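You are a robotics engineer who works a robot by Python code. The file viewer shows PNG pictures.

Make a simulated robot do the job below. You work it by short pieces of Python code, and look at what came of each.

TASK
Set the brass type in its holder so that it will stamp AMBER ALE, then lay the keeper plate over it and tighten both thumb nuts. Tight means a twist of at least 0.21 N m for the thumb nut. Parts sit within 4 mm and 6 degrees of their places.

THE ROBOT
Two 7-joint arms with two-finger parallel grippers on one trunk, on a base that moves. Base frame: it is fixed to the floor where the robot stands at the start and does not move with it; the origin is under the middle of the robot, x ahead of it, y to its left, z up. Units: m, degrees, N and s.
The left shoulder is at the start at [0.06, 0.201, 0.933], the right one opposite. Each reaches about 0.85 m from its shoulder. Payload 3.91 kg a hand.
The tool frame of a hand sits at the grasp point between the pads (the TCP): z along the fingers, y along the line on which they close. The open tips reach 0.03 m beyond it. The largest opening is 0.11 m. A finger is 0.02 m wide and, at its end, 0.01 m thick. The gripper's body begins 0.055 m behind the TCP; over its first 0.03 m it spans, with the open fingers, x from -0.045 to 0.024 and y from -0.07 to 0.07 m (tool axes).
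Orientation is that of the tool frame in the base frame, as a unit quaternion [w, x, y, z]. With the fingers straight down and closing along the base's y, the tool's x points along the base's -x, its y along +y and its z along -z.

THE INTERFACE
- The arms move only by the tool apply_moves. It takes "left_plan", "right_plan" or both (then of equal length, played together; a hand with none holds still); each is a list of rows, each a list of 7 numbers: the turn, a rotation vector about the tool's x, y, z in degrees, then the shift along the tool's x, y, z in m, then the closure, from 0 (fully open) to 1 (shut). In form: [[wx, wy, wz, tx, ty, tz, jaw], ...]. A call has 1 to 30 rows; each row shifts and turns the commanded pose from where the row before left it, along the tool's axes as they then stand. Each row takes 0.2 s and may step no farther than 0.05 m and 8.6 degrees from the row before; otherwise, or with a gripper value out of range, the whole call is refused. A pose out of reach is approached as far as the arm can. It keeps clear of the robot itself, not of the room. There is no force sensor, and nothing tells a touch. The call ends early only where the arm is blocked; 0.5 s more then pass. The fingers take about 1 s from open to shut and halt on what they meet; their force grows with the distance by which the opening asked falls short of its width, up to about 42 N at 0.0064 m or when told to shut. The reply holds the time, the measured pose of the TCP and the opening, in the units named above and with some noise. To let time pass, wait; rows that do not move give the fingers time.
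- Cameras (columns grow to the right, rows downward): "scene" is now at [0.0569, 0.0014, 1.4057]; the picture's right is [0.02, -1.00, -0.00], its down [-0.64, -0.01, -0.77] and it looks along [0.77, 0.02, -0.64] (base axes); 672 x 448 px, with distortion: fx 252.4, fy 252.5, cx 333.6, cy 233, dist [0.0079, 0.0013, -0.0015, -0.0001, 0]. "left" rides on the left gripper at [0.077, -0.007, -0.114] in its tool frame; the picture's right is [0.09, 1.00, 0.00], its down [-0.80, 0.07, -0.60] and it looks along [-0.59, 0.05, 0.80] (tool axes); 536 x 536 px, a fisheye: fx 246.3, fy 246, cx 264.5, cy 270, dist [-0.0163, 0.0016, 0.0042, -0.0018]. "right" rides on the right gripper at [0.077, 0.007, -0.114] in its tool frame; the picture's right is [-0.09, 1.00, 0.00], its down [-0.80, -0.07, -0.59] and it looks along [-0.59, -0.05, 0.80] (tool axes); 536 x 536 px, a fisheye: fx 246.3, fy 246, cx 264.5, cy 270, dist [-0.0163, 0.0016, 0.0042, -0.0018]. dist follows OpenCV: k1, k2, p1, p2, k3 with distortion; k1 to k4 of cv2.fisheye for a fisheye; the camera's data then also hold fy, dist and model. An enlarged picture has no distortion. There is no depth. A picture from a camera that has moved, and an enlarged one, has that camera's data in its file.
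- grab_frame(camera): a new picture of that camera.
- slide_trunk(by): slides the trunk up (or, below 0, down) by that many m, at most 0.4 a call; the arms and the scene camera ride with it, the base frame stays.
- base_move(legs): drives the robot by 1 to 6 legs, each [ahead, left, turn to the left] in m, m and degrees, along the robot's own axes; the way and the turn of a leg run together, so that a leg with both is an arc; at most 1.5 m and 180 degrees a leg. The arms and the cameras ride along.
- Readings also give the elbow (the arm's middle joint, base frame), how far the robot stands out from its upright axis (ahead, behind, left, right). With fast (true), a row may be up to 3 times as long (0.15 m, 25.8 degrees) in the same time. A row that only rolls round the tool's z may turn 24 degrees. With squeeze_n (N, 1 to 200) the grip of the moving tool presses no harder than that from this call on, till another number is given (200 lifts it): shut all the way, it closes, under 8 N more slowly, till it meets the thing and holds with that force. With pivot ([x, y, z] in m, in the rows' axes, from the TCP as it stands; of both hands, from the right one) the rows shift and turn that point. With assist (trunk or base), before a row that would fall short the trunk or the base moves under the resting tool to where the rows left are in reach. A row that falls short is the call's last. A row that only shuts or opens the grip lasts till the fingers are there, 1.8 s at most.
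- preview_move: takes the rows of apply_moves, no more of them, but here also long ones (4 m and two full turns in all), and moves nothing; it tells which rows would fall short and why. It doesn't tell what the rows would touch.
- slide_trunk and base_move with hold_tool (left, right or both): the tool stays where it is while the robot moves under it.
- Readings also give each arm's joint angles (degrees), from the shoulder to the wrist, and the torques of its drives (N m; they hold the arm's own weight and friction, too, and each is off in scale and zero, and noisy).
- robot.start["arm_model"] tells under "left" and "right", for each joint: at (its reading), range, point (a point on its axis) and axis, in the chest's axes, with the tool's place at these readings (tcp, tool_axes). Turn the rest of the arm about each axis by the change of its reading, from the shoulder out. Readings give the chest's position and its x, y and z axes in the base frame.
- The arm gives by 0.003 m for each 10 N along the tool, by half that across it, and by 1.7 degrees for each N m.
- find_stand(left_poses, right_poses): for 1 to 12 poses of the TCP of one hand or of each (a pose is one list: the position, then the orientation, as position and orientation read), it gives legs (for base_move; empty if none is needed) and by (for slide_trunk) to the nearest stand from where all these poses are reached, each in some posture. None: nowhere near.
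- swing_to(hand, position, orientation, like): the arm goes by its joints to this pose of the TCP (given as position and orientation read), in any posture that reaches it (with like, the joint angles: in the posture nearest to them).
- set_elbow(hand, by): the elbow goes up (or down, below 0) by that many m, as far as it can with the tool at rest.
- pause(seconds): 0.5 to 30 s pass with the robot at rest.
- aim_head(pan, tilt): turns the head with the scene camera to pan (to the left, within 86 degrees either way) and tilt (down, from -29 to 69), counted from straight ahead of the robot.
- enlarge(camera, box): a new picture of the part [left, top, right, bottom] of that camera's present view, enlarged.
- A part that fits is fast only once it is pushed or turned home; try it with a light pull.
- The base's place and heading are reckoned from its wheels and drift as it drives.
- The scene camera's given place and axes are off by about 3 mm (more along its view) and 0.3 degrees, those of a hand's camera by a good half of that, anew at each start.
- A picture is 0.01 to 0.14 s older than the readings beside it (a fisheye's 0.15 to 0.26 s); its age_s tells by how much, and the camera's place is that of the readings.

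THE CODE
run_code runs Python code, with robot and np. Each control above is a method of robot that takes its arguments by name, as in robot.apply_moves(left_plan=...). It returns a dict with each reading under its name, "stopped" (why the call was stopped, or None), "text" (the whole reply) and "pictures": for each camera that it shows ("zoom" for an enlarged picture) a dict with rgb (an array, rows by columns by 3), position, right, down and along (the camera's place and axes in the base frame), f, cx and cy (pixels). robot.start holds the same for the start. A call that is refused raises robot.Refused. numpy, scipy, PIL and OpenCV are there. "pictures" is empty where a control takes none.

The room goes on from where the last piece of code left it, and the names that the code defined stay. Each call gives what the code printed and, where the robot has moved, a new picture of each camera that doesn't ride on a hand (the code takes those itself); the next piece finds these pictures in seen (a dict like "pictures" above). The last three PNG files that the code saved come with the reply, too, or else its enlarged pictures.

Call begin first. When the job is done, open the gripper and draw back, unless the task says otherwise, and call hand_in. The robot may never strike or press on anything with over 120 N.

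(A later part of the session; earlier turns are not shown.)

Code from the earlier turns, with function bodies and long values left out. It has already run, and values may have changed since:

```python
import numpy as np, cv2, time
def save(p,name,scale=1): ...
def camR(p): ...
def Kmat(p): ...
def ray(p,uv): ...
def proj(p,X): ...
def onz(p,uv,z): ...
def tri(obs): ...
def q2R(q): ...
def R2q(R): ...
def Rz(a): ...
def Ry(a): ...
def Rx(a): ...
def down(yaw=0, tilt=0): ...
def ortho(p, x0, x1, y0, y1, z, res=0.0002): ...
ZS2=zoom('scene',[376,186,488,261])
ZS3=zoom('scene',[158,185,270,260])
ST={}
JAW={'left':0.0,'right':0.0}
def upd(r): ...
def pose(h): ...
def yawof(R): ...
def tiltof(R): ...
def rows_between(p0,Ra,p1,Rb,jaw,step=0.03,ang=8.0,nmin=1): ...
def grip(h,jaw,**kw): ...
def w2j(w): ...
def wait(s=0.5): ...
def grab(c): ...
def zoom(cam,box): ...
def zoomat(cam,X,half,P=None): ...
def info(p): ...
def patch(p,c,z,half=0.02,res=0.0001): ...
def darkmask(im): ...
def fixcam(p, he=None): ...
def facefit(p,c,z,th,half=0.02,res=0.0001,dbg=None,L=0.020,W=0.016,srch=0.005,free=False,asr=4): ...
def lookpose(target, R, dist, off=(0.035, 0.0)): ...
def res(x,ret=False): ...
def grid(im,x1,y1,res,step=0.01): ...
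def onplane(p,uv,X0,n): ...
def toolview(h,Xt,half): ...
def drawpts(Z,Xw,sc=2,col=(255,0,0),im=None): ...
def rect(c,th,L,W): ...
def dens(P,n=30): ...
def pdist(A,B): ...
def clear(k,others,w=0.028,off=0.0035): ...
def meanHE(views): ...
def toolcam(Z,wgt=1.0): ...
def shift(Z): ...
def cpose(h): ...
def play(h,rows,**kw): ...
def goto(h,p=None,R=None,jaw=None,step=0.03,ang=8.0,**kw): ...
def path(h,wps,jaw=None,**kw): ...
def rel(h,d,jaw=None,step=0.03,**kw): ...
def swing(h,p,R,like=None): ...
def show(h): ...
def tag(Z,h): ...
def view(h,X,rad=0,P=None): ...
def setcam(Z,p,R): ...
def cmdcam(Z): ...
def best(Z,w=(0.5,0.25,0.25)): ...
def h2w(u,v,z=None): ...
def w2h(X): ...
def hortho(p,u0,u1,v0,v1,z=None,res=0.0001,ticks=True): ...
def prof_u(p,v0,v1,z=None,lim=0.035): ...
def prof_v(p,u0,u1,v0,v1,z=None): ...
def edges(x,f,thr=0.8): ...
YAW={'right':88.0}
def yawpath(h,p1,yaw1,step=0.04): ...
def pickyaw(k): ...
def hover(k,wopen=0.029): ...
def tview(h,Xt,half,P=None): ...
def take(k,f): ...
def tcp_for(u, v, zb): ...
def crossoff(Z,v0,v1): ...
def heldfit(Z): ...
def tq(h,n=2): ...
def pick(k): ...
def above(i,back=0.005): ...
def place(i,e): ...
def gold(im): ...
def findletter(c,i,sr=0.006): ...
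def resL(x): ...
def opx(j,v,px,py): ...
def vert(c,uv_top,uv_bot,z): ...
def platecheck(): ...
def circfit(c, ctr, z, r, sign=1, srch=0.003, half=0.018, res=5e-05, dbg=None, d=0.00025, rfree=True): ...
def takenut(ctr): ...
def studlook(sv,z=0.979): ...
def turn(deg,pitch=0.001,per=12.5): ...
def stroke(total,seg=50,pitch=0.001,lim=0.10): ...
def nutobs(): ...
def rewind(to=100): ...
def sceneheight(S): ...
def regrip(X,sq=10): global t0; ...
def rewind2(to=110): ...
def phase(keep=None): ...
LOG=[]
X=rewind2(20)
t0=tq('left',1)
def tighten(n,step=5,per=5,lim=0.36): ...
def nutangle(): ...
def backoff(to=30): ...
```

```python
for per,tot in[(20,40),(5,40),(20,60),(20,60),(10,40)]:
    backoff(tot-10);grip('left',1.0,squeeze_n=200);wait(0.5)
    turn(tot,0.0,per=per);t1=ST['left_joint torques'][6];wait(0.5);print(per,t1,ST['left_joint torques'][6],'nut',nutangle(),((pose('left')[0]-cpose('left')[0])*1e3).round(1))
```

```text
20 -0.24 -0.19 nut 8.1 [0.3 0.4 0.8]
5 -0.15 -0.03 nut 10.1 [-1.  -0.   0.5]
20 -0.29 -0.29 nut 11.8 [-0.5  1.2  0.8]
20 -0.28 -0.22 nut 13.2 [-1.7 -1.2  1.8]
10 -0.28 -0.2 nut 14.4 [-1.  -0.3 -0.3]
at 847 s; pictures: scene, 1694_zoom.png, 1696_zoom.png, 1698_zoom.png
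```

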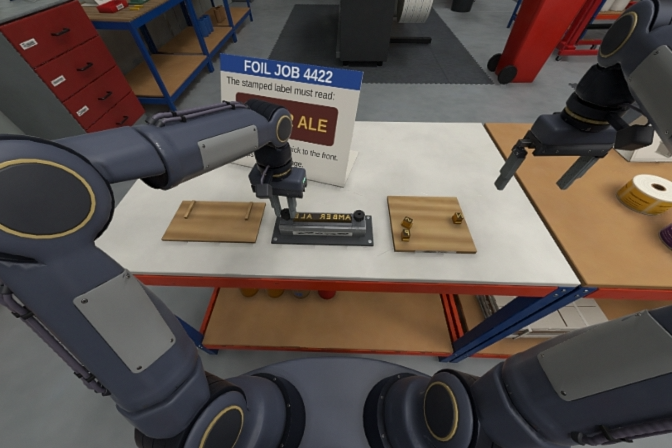

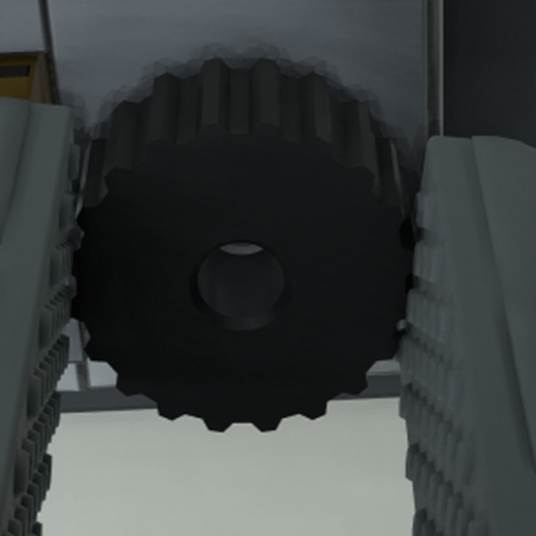

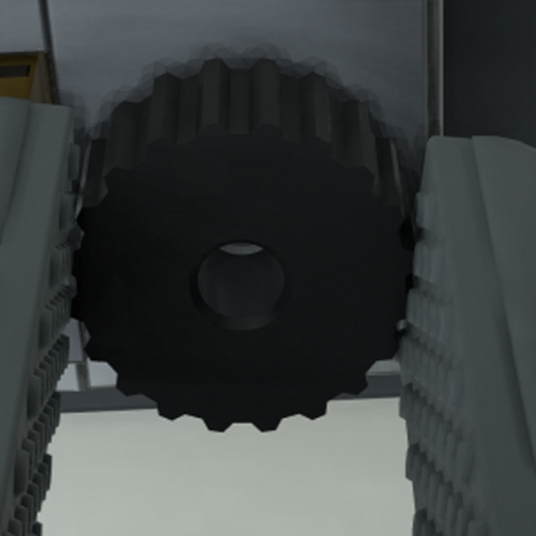

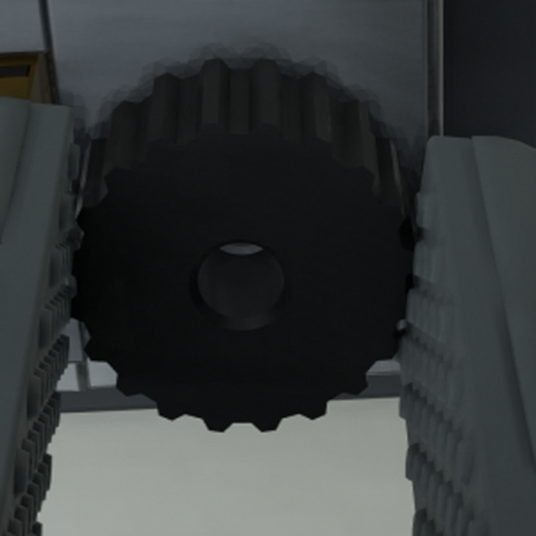

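```python
grip('left',w2j(0.040));wait(0.5);print('left nut after release',nutangle());rel('left',[0,0,0.035],step=0.008)
swing('left',[0.6817,-0.0633,0.99],down(-10),like=[-36,43,5,67,-17,85,35]);YAW['left']=-10;show('left')
goto('left',[0.6817,-0.0633,0.965],None,step=0.01);wait(0.5);o=nutobs();print(onz(o[0],o[1],0.9285))
goto('left',[0.6817,-0.0633,0.951],None,step=0.005)
turn(90,0,per=20)
X=rewind2(100)
goto('left',[X[0],X[1],X[2]+0.0203],down(YAW['left']));t0=tq('left',1);print('open',phase())
grip('left',1.0,squeeze_n=200);wait(0.5);print(ST['left_gripper_width'],(tq('left',1)-t0).round(2),phase())
tighten(16,step=10,per=5)
```

```text
left nut after release 13.9
left t=851 cmd [ 0.6817 -0.0633  0.99  ] yaw -10.0 err mm [-0.3 -0.1  0.1] deg [ 0.1 -0.2 -0.2] w 0.0406 q [-37.0, 42.2, 5.8, 65.4, -18.9, 86.5, 35.1] tq [-6.39, -20.38, 1.62, -3.79, 0.06, 0.02, 0.01]
[[ 0.6916 -0.0644  0.9285]]
nut top [ 0.6816 -0.0635  0.9282] resid [0.6  0.29 0.17 0.49] vs cmd [ -0.07  -0.25 -22.77]
dz 0.8 top 0.929
open (-6.3, 6.0, -0.47)
0.0265 [ 0.97  0.02 -0.68 -0.25 -0.36 -0.31  0.  ] (-5.3, 18.0, -0.16)
yaw 90.00000000000001 t7 -0.16 -0.07 twist 0.120 phase (-5.4, 17.0, -0.21) nut 12.6 w 0.0265 [ 0.4  1.4 -0.   0.6 -0.1  0.  -0.1]
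yaw 80.00000000000001 t7 -0.19 -0.11 twist 0.155 phase (4.7, 14.0, -0.19) nut 14.7 w 0.0265 [-0.2 -0.3  0.2  0.  -0.2  0.1 -0.1]
yaw 70.00000000000001 t7 -0.18 -0.08 twist 0.135 phase (-2.7, 2.0, -0.13) nut 17.3 w 0.0265 [-0.5 -0.1  0.4 -0.2 -0.1  0.2 -0.1]
yaw 60.000000000000014 t7 -0.23 -0.14 twist 0.190 phase (-4.5, 17.0, -0.15) nut 7.5 w 0.0266 [-0.1  1.2  0.7  0.8 -0.1 -0.1 -0.2]
yaw 50.000000000000014 t7 -0.22 -0.15 twist 0.190 phase (8.7, 38.0, -0.17) nut 12.7 w 0.0266 [-0.9 -0.4  1.2  0.2  0.1  0.1 -0.2]
yaw 40.000000000000014 t7 -0.23 -0.15 twist 0.195 phase (6.7, 79.0, -0.04) nut 2.7 w 0.0265 [ 0.   1.5  0.9  0.5 -0.   0.1 -0.2]
yaw 30.000000000000014 t7 -0.26 -0.16 twist 0.215 phase (4.7, 101.0, -0.05) nut 10.7 w 0.0265 [ 0.1  1.3  1.1  0.8 -0.1  0.1 -0.2]
yaw 20.000000000000014 t7 -0.31 -0.17 twist 0.245 phase (2.6, 96.0, 0.02) nut 0.6 w 0.0264 [ 0.2  0.8  1.2  1.  -0.1 -0.  -0.2]
yaw 10.000000000000014 t7 -0.3 -0.15 twist 0.230 phase (2.1, 241.0, 0.05) nut 10.1 w 0.0264 [-0.5 -0.9  1.3  0.1 -0.2  0.2 -0.2]
yaw 1.4210854715202004e-14 t7 -0.29 -0.16 twist 0.230 phase (-6.3, 247.0, 0.43) nut 11.7 w 0.0267 [-0.5 -1.1  1.6  0.2 -0.1  0.2 -0.2]
yaw -9.999999999999986 t7 -0.28 -0.17 twist 0.230 phase (8.5, 281.0, -0.07) nut 0.5 w 0.0268 [-0.5 -1.1  1.7  0.2 -0.1  0.1 -0.2]
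yaw -19.999999999999986 t7 -0.26 -0.15 twist 0.210 phase (3.6, 207.0, -0.57) nut 5.6 w 0.0267 [-0.7 -1.   1.9  0.2 -0.1  0.  -0.2]
yaw -29.999999999999986 t7 -0.25 -0.14 twist 0.200 phase (-6.2, 157.0, -0.17) nut 5.8 w 0.0267 [-0.4  0.7  1.8  0.8 -0.1 -0.  -0.2]
yaw -39.999999999999986 t7 -0.24 -0.15 twist 0.200 phase (4.4, 188.0, -0.51) nut 8.4 w 0.0267 [-0.6 -1.2  1.9  0.4 -0.1  0.1 -0.2]
yaw -49.999999999999986 t7 -0.33 -0.19 twist 0.265 phase (-5.8, 186.0, -0.28) nut 8.2 w 0.0268 [-0.5 -1.2  2.3  0.2  0.   0.1 -0.2]
yaw -59.999999999999986 t7 -0.22 -0.13 twist 0.180 phase (2.6, 211.0, -0.51) nut 8.6 w 0.0269 [-0.8 -1.3  2.4  0.3 -0.1  0.1 -0.1]
at 885 s; pictures: scene, 1797_zoom.png, 1801_zoom.png, 1805_zoom.png
```

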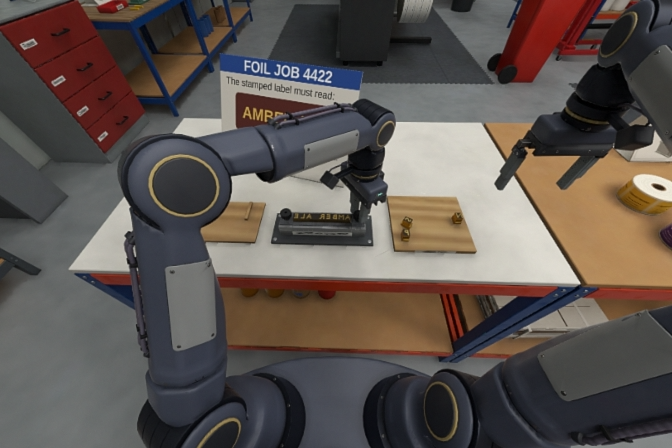

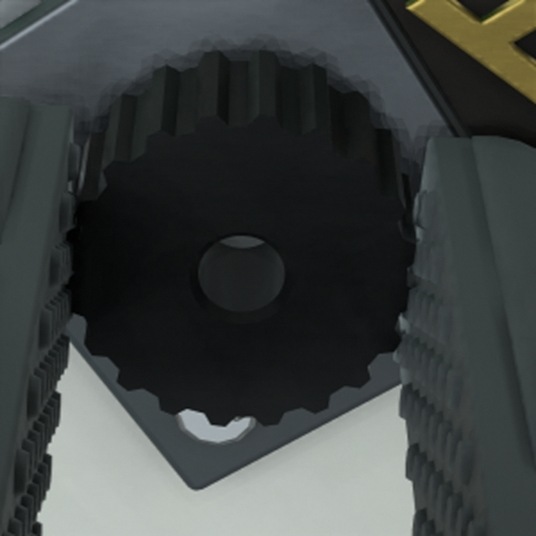

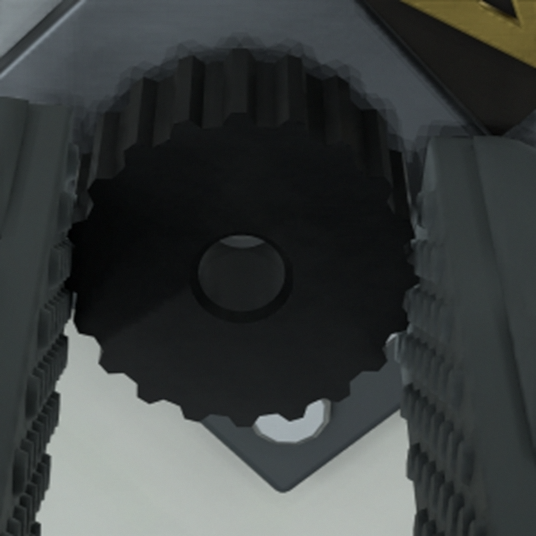

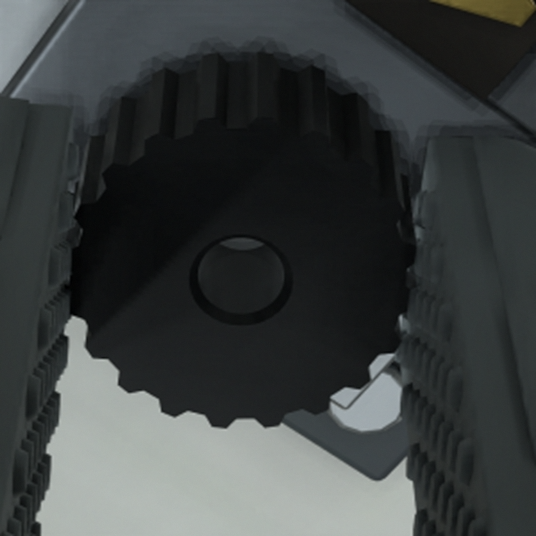

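```python
for per,tot in[(10,40),(20,40),(20,40),(20,60),(20,60),(5,40),(20,60),(20,60),(20,60),(10,40)]:
    backoff(tot-10);grip('left',1.0,squeeze_n=200);wait(0.5)
    turn(tot,0.0,per=per);t1=ST['left_joint torques'][6];wait(0.5);print(per,t1,ST['left_joint torques'][6],'nut',nutangle(),((pose('left')[0]-cpose('left')[0])*1e3).round(1))
save(tview('left',[0.01,0,0.03],45),'a.png',1.5)
```

```text
10 -0.29 -0.13 nut 10.1 [0.6 0.6 0.6]
20 -0.24 -0.11 nut 14.1 [-1.3 -0.2 -0.2]
20 -0.25 -0.16 nut 17.3 [1.  0.1 0.8]
20 -0.2 -0.15 nut 0.5 [ 1.6  0.5 -0.5]
20 -0.2 -0.04 nut 1.7 [-1.4  1.5 -0.2]
5 -0.22 -0.13 nut 3.9 [-0.7  0.5 -0.1]
20 -0.24 -0.14 nut 5.0 [ 1.6  0.4 -1.3]
20 -0.29 -0.18 nut 6.7 [0.8 0.7 0.8]
20 -0.29 -0.18 nut 7.9 [ 0.3  0.5 -0.6]
10 -0.31 -0.17 nut 9.9 [ 0.9  0.9 -1. ]
at 937 s; pictures: scene, a.png
```

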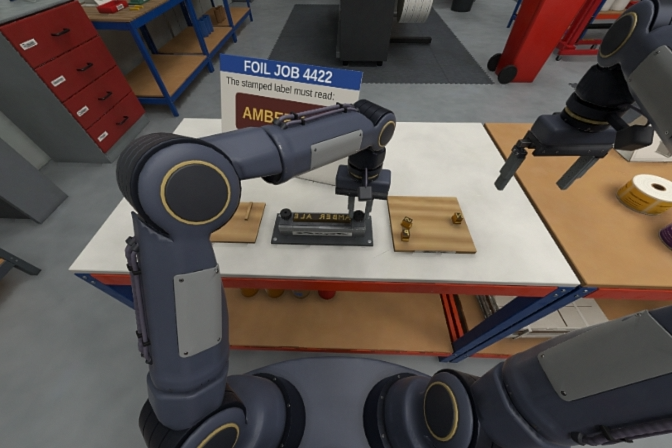

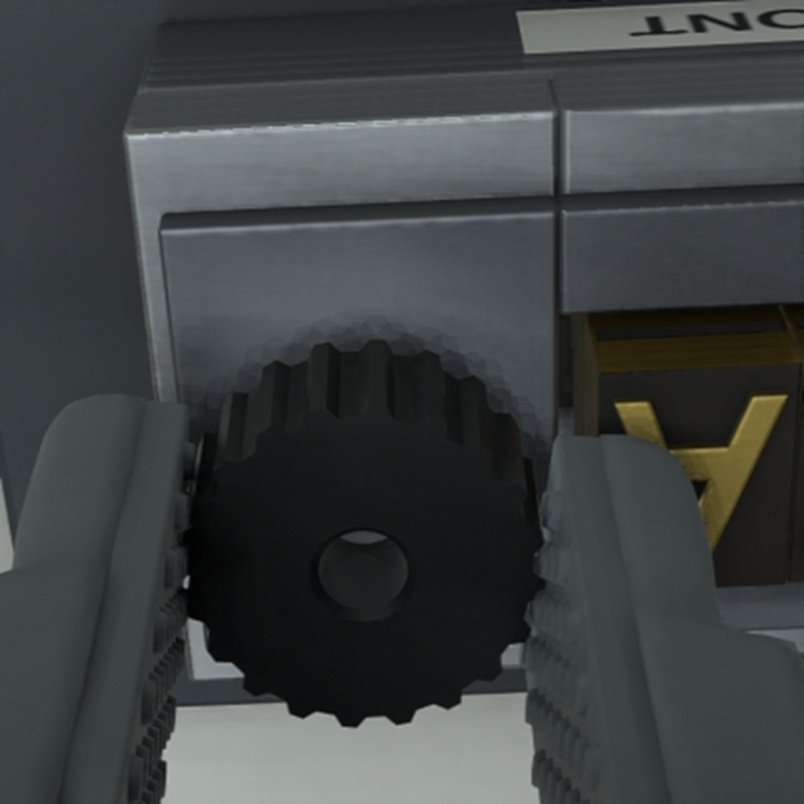

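```python
grip('left',w2j(0.040));wait(0.5);a=nutangle();wait(8);print('right nut after release',a,nutangle())
rel('left',[0,0,0.035],step=0.008)
swing('left',[0.6878,0.1166,0.99],down(-10),like=[-21,25,0,82,-19,80,18]);YAW['left']=-10
path('left',[([0.6878,0.1166,0.965],None,0.01),([0.6878,0.1166,0.9495],None,0.005)]);wait(0.5);show('left');print('left nut',nutangle(),phase())
t0=tq('left',1);turn(-25,0,per=20);grip('left',1.0,squeeze_n=200);wait(0.5)
tighten(5,step=5)
grip('left',w2j(0.040));wait(0.5);print('left nut',nutangle())
rel('left',[0,0,0.04],step=0.008)
```

```text
right nut after release 8.7 9.1
left t=952 cmd [0.6878 0.1166 0.9495] yaw -10.0 err mm [1.3 0.1 1.1] deg [ 0.3 -0.  -0.2] w 0.041 q [-20.4, 26.3, 0.6, 87.0, -19.8, 75.1, 17.4] tq [-5.53, -15.81, 1.75, -3.8, -0.03, 0.07, 0.01]
left nut 14.3 (4.2, 192.0, 0.2)
yaw 10 t7 -0.25 -0.2 twist 0.230 phase (7.2, 155.0, -0.43) nut 15.2 w 0.0269 [-0.1  1.3  0.5  0.2  0.2 -0.4 -0.2]
yaw 5 t7 -0.31 -0.19 twist 0.255 phase (3.6, 183.0, 0.19) nut 16.6 w 0.027 [-0.8  1.6  0.6  0.4  0.2 -0.2 -0.2]
yaw 0 t7 -0.29 -0.18 twist 0.240 phase (3.5, 59.0, -0.79) nut 3.5 w 0.0269 [-1.2  1.9  0.8  0.5  0.3 -0.1 -0.2]
yaw -5 t7 -0.18 -0.13 twist 0.160 phase (6.9, 2.0, -1.08) nut 11.9 w 0.027 [-1.   1.2  0.7  0.5  0.1 -0.2 -0.1]
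yaw -10 t7 -0.23 -0.16 twist 0.200 phase (3.1, 4.0, -1.57) nut 13.1 w 0.0269 [-0.6  1.5  0.9  0.3  0.4 -0.2 -0.2]
left nut 17.4
at 963 s; pictures: scene, 1994_zoom.png, 1996_zoom.png, 1998_zoom.png
```

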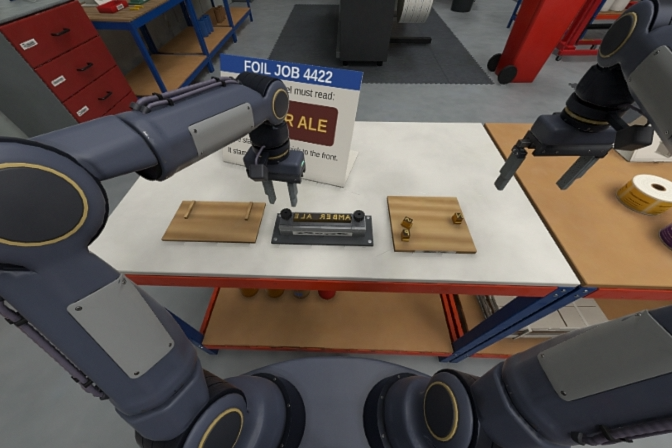

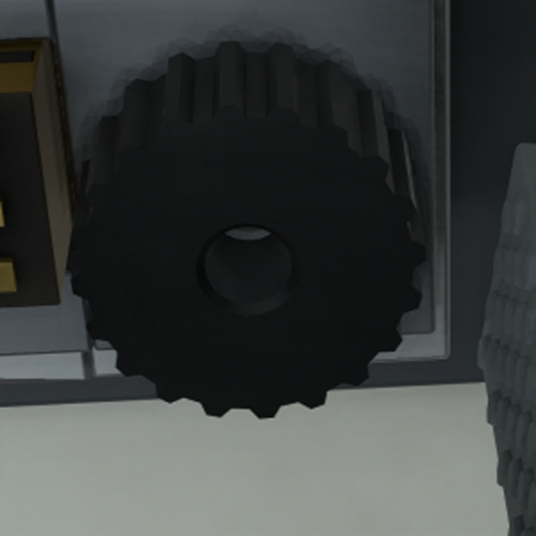

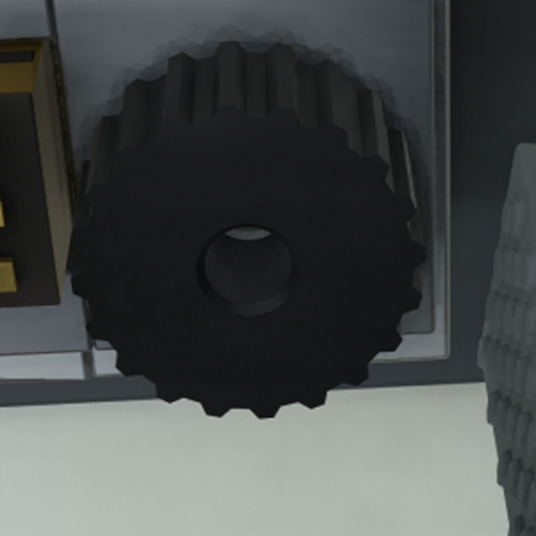

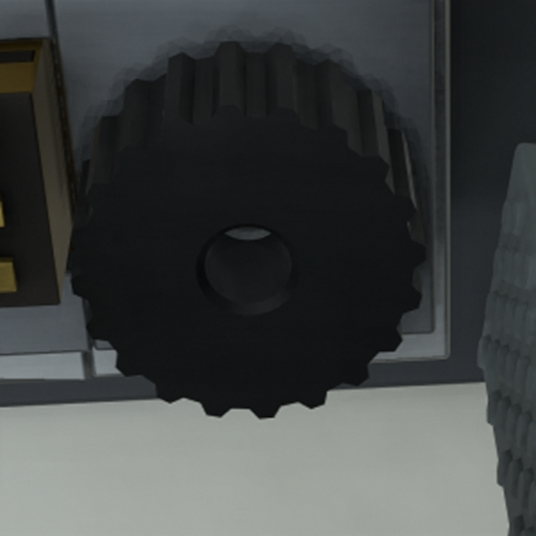

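```python
JAW['left']=0.0
ims=[]
for v in(0.07,-0.06):
    R=down(0,28);tgt=h2w(0,v,0.91)
    goto('left',lookpose(tgt,R,0.105,(0,0)),R);wait(0.5)
    ims.append(view('left',tgt,0.05)['rgb'][::-1,::-1])
save(np.hstack(ims),'a.png',1.5)
path('left',[([0.64,0.0,1.06],down(0,10)),([0.58,0.30,1.10],down(0))]);goto('right',[0.58,-0.32,1.10],down(0),jaw=0.0);wait(1)
show('left');show('right')
S=zoomat('scene',h2w(0,0.0,0.91),37.5);save(S,'b.png',2)
ZS2b=zoom('scene',[376,186,488,261]);ZS3b=zoom('scene',[158,185,270,260])
save(np.vstack([np.hstack([ZS3['rgb'],ZS2['rgb']]),np.hstack([ZS3b['rgb'],ZS2b['rgb']])]),'c.png')
```

```text
left t=973 cmd [0.58 0.3  1.1 ] yaw 0.0 err mm [-1.   1.  -1.4] deg [-0.1 -0.  -0.2] w 0.1093 q [-12.8, -1.1, -6.4, 82.6, -20.3, 100.0, 3.0] tq [-2.55, -6.42, 1.72, -3.92, -0.04, 0.07, -0.01]
right t=973 cmd [ 0.58 -0.32  1.1 ] yaw 0.0 err mm [ 0.3 -0.  -0.7] deg [ 0.  0. -0.] w 0.11 q [3.2, -1.0, 6.1, 81.4, -20.3, 100.1, -0.8] tq [-2.0, -5.59, 2.09, -5.44, 0.07, -0.1, -0.01]
at 973 s; pictures: scene, a.png, b.png, c.png
```

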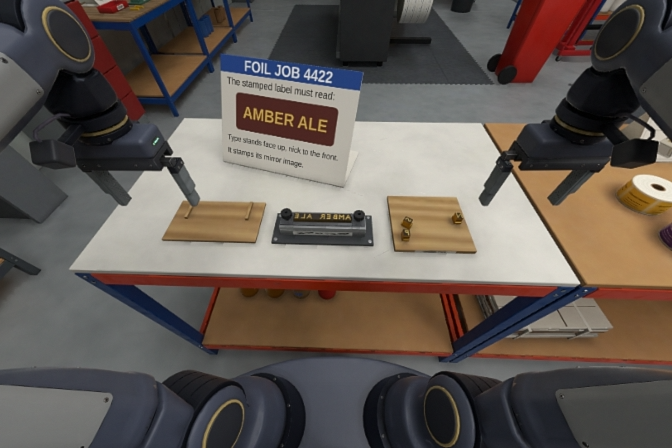

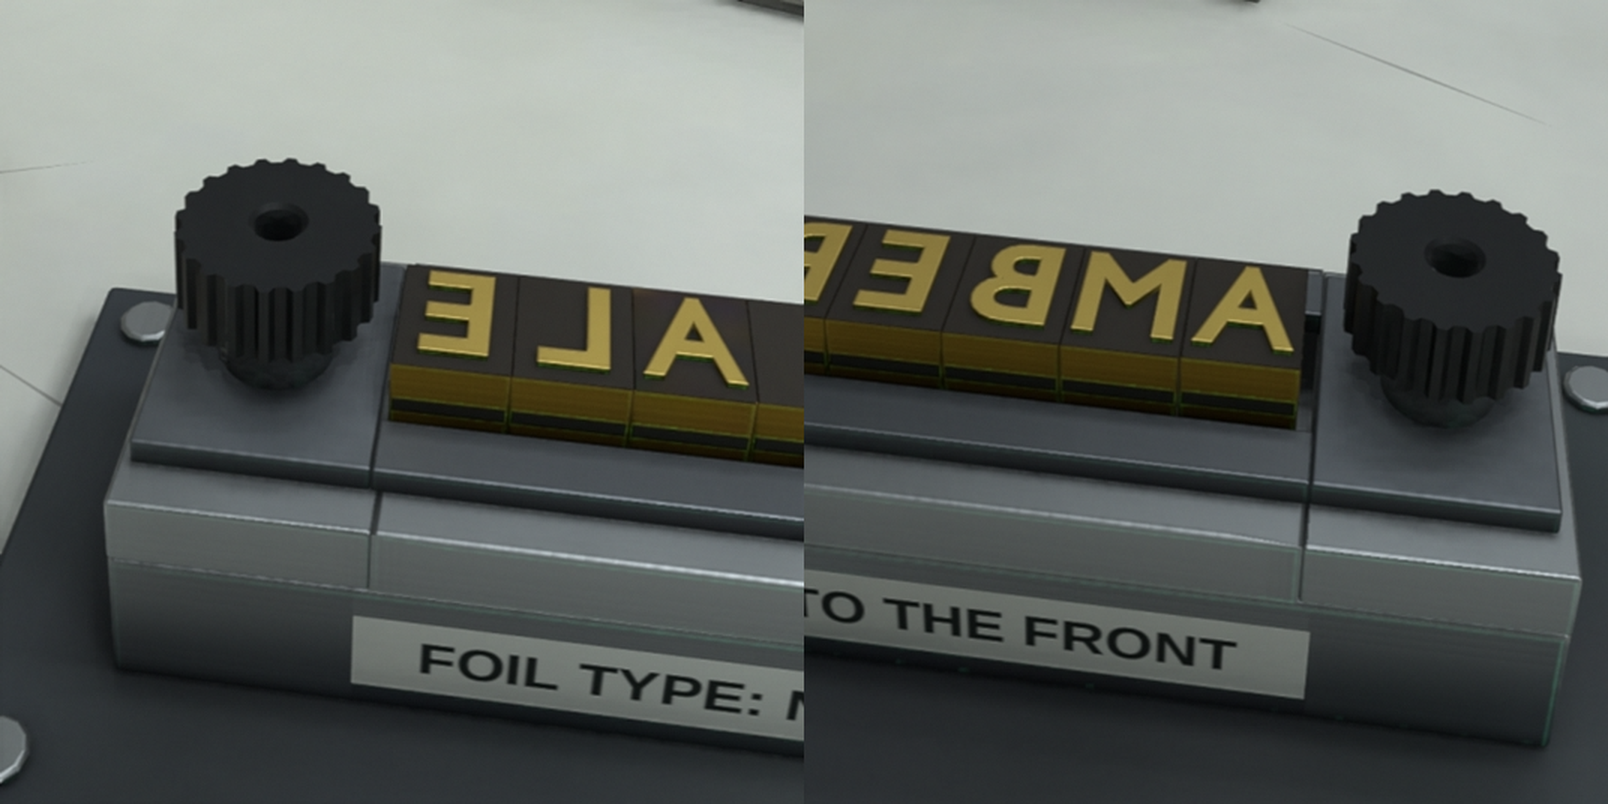

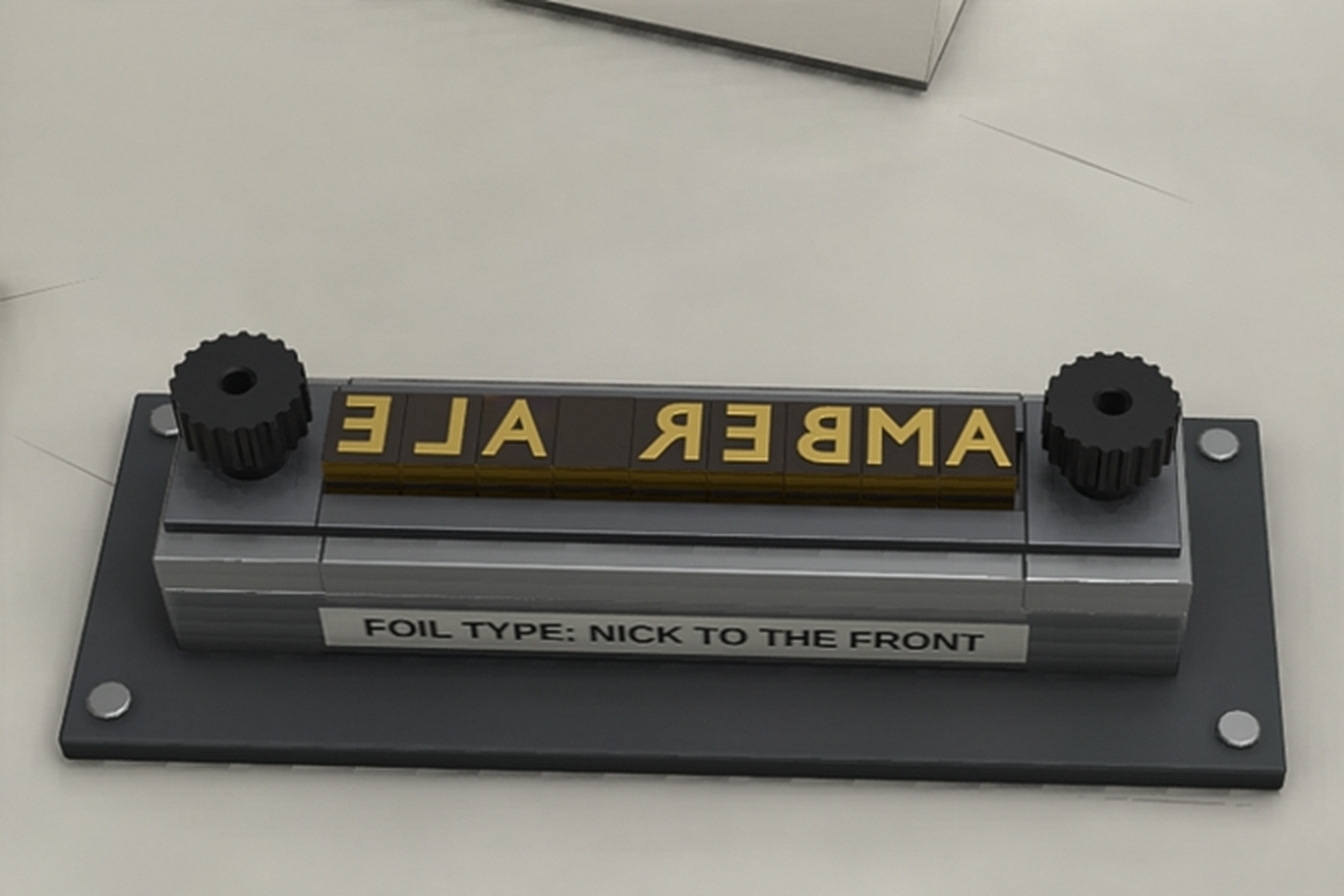

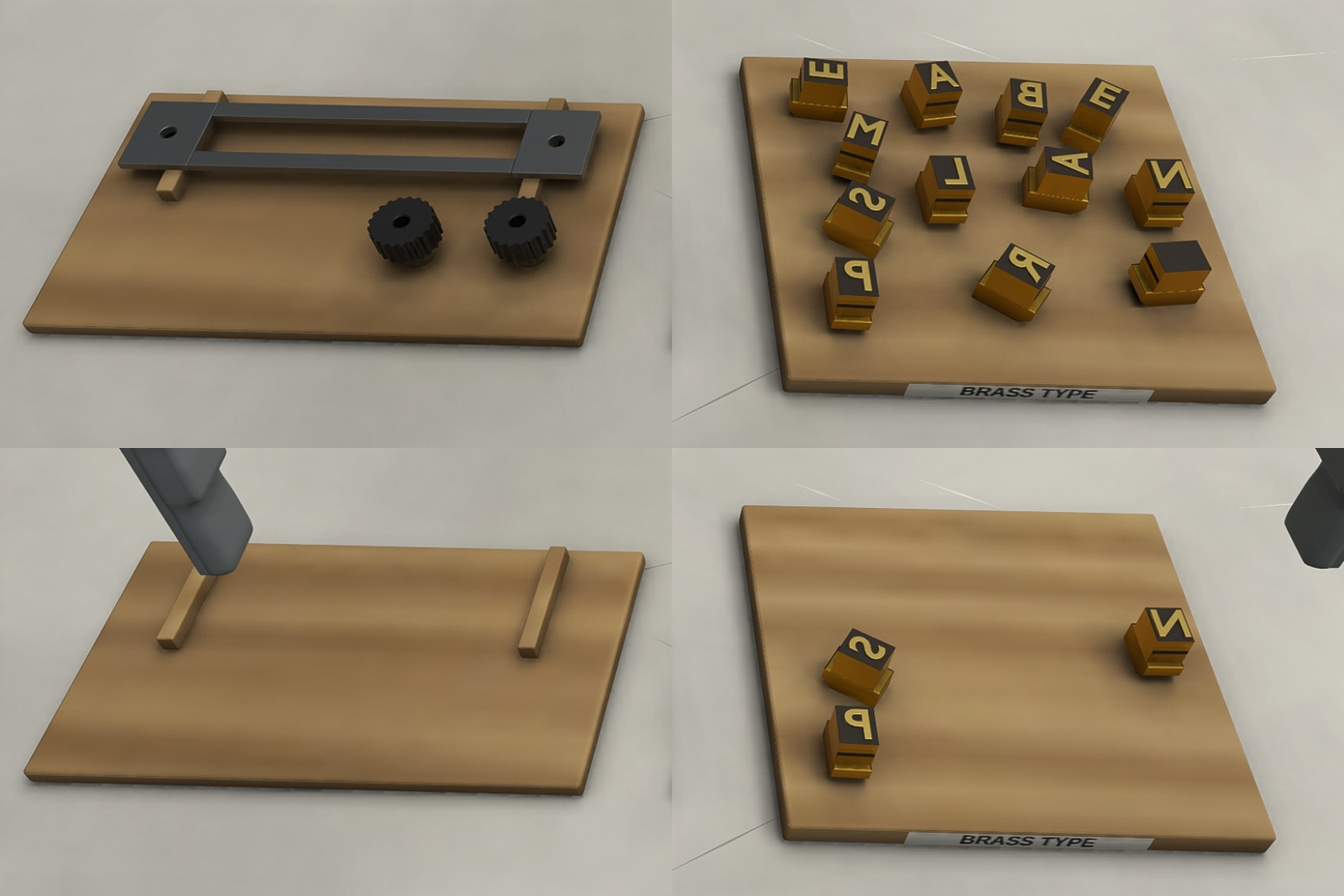

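Request:
hand_in()

```text
Handed in.
```

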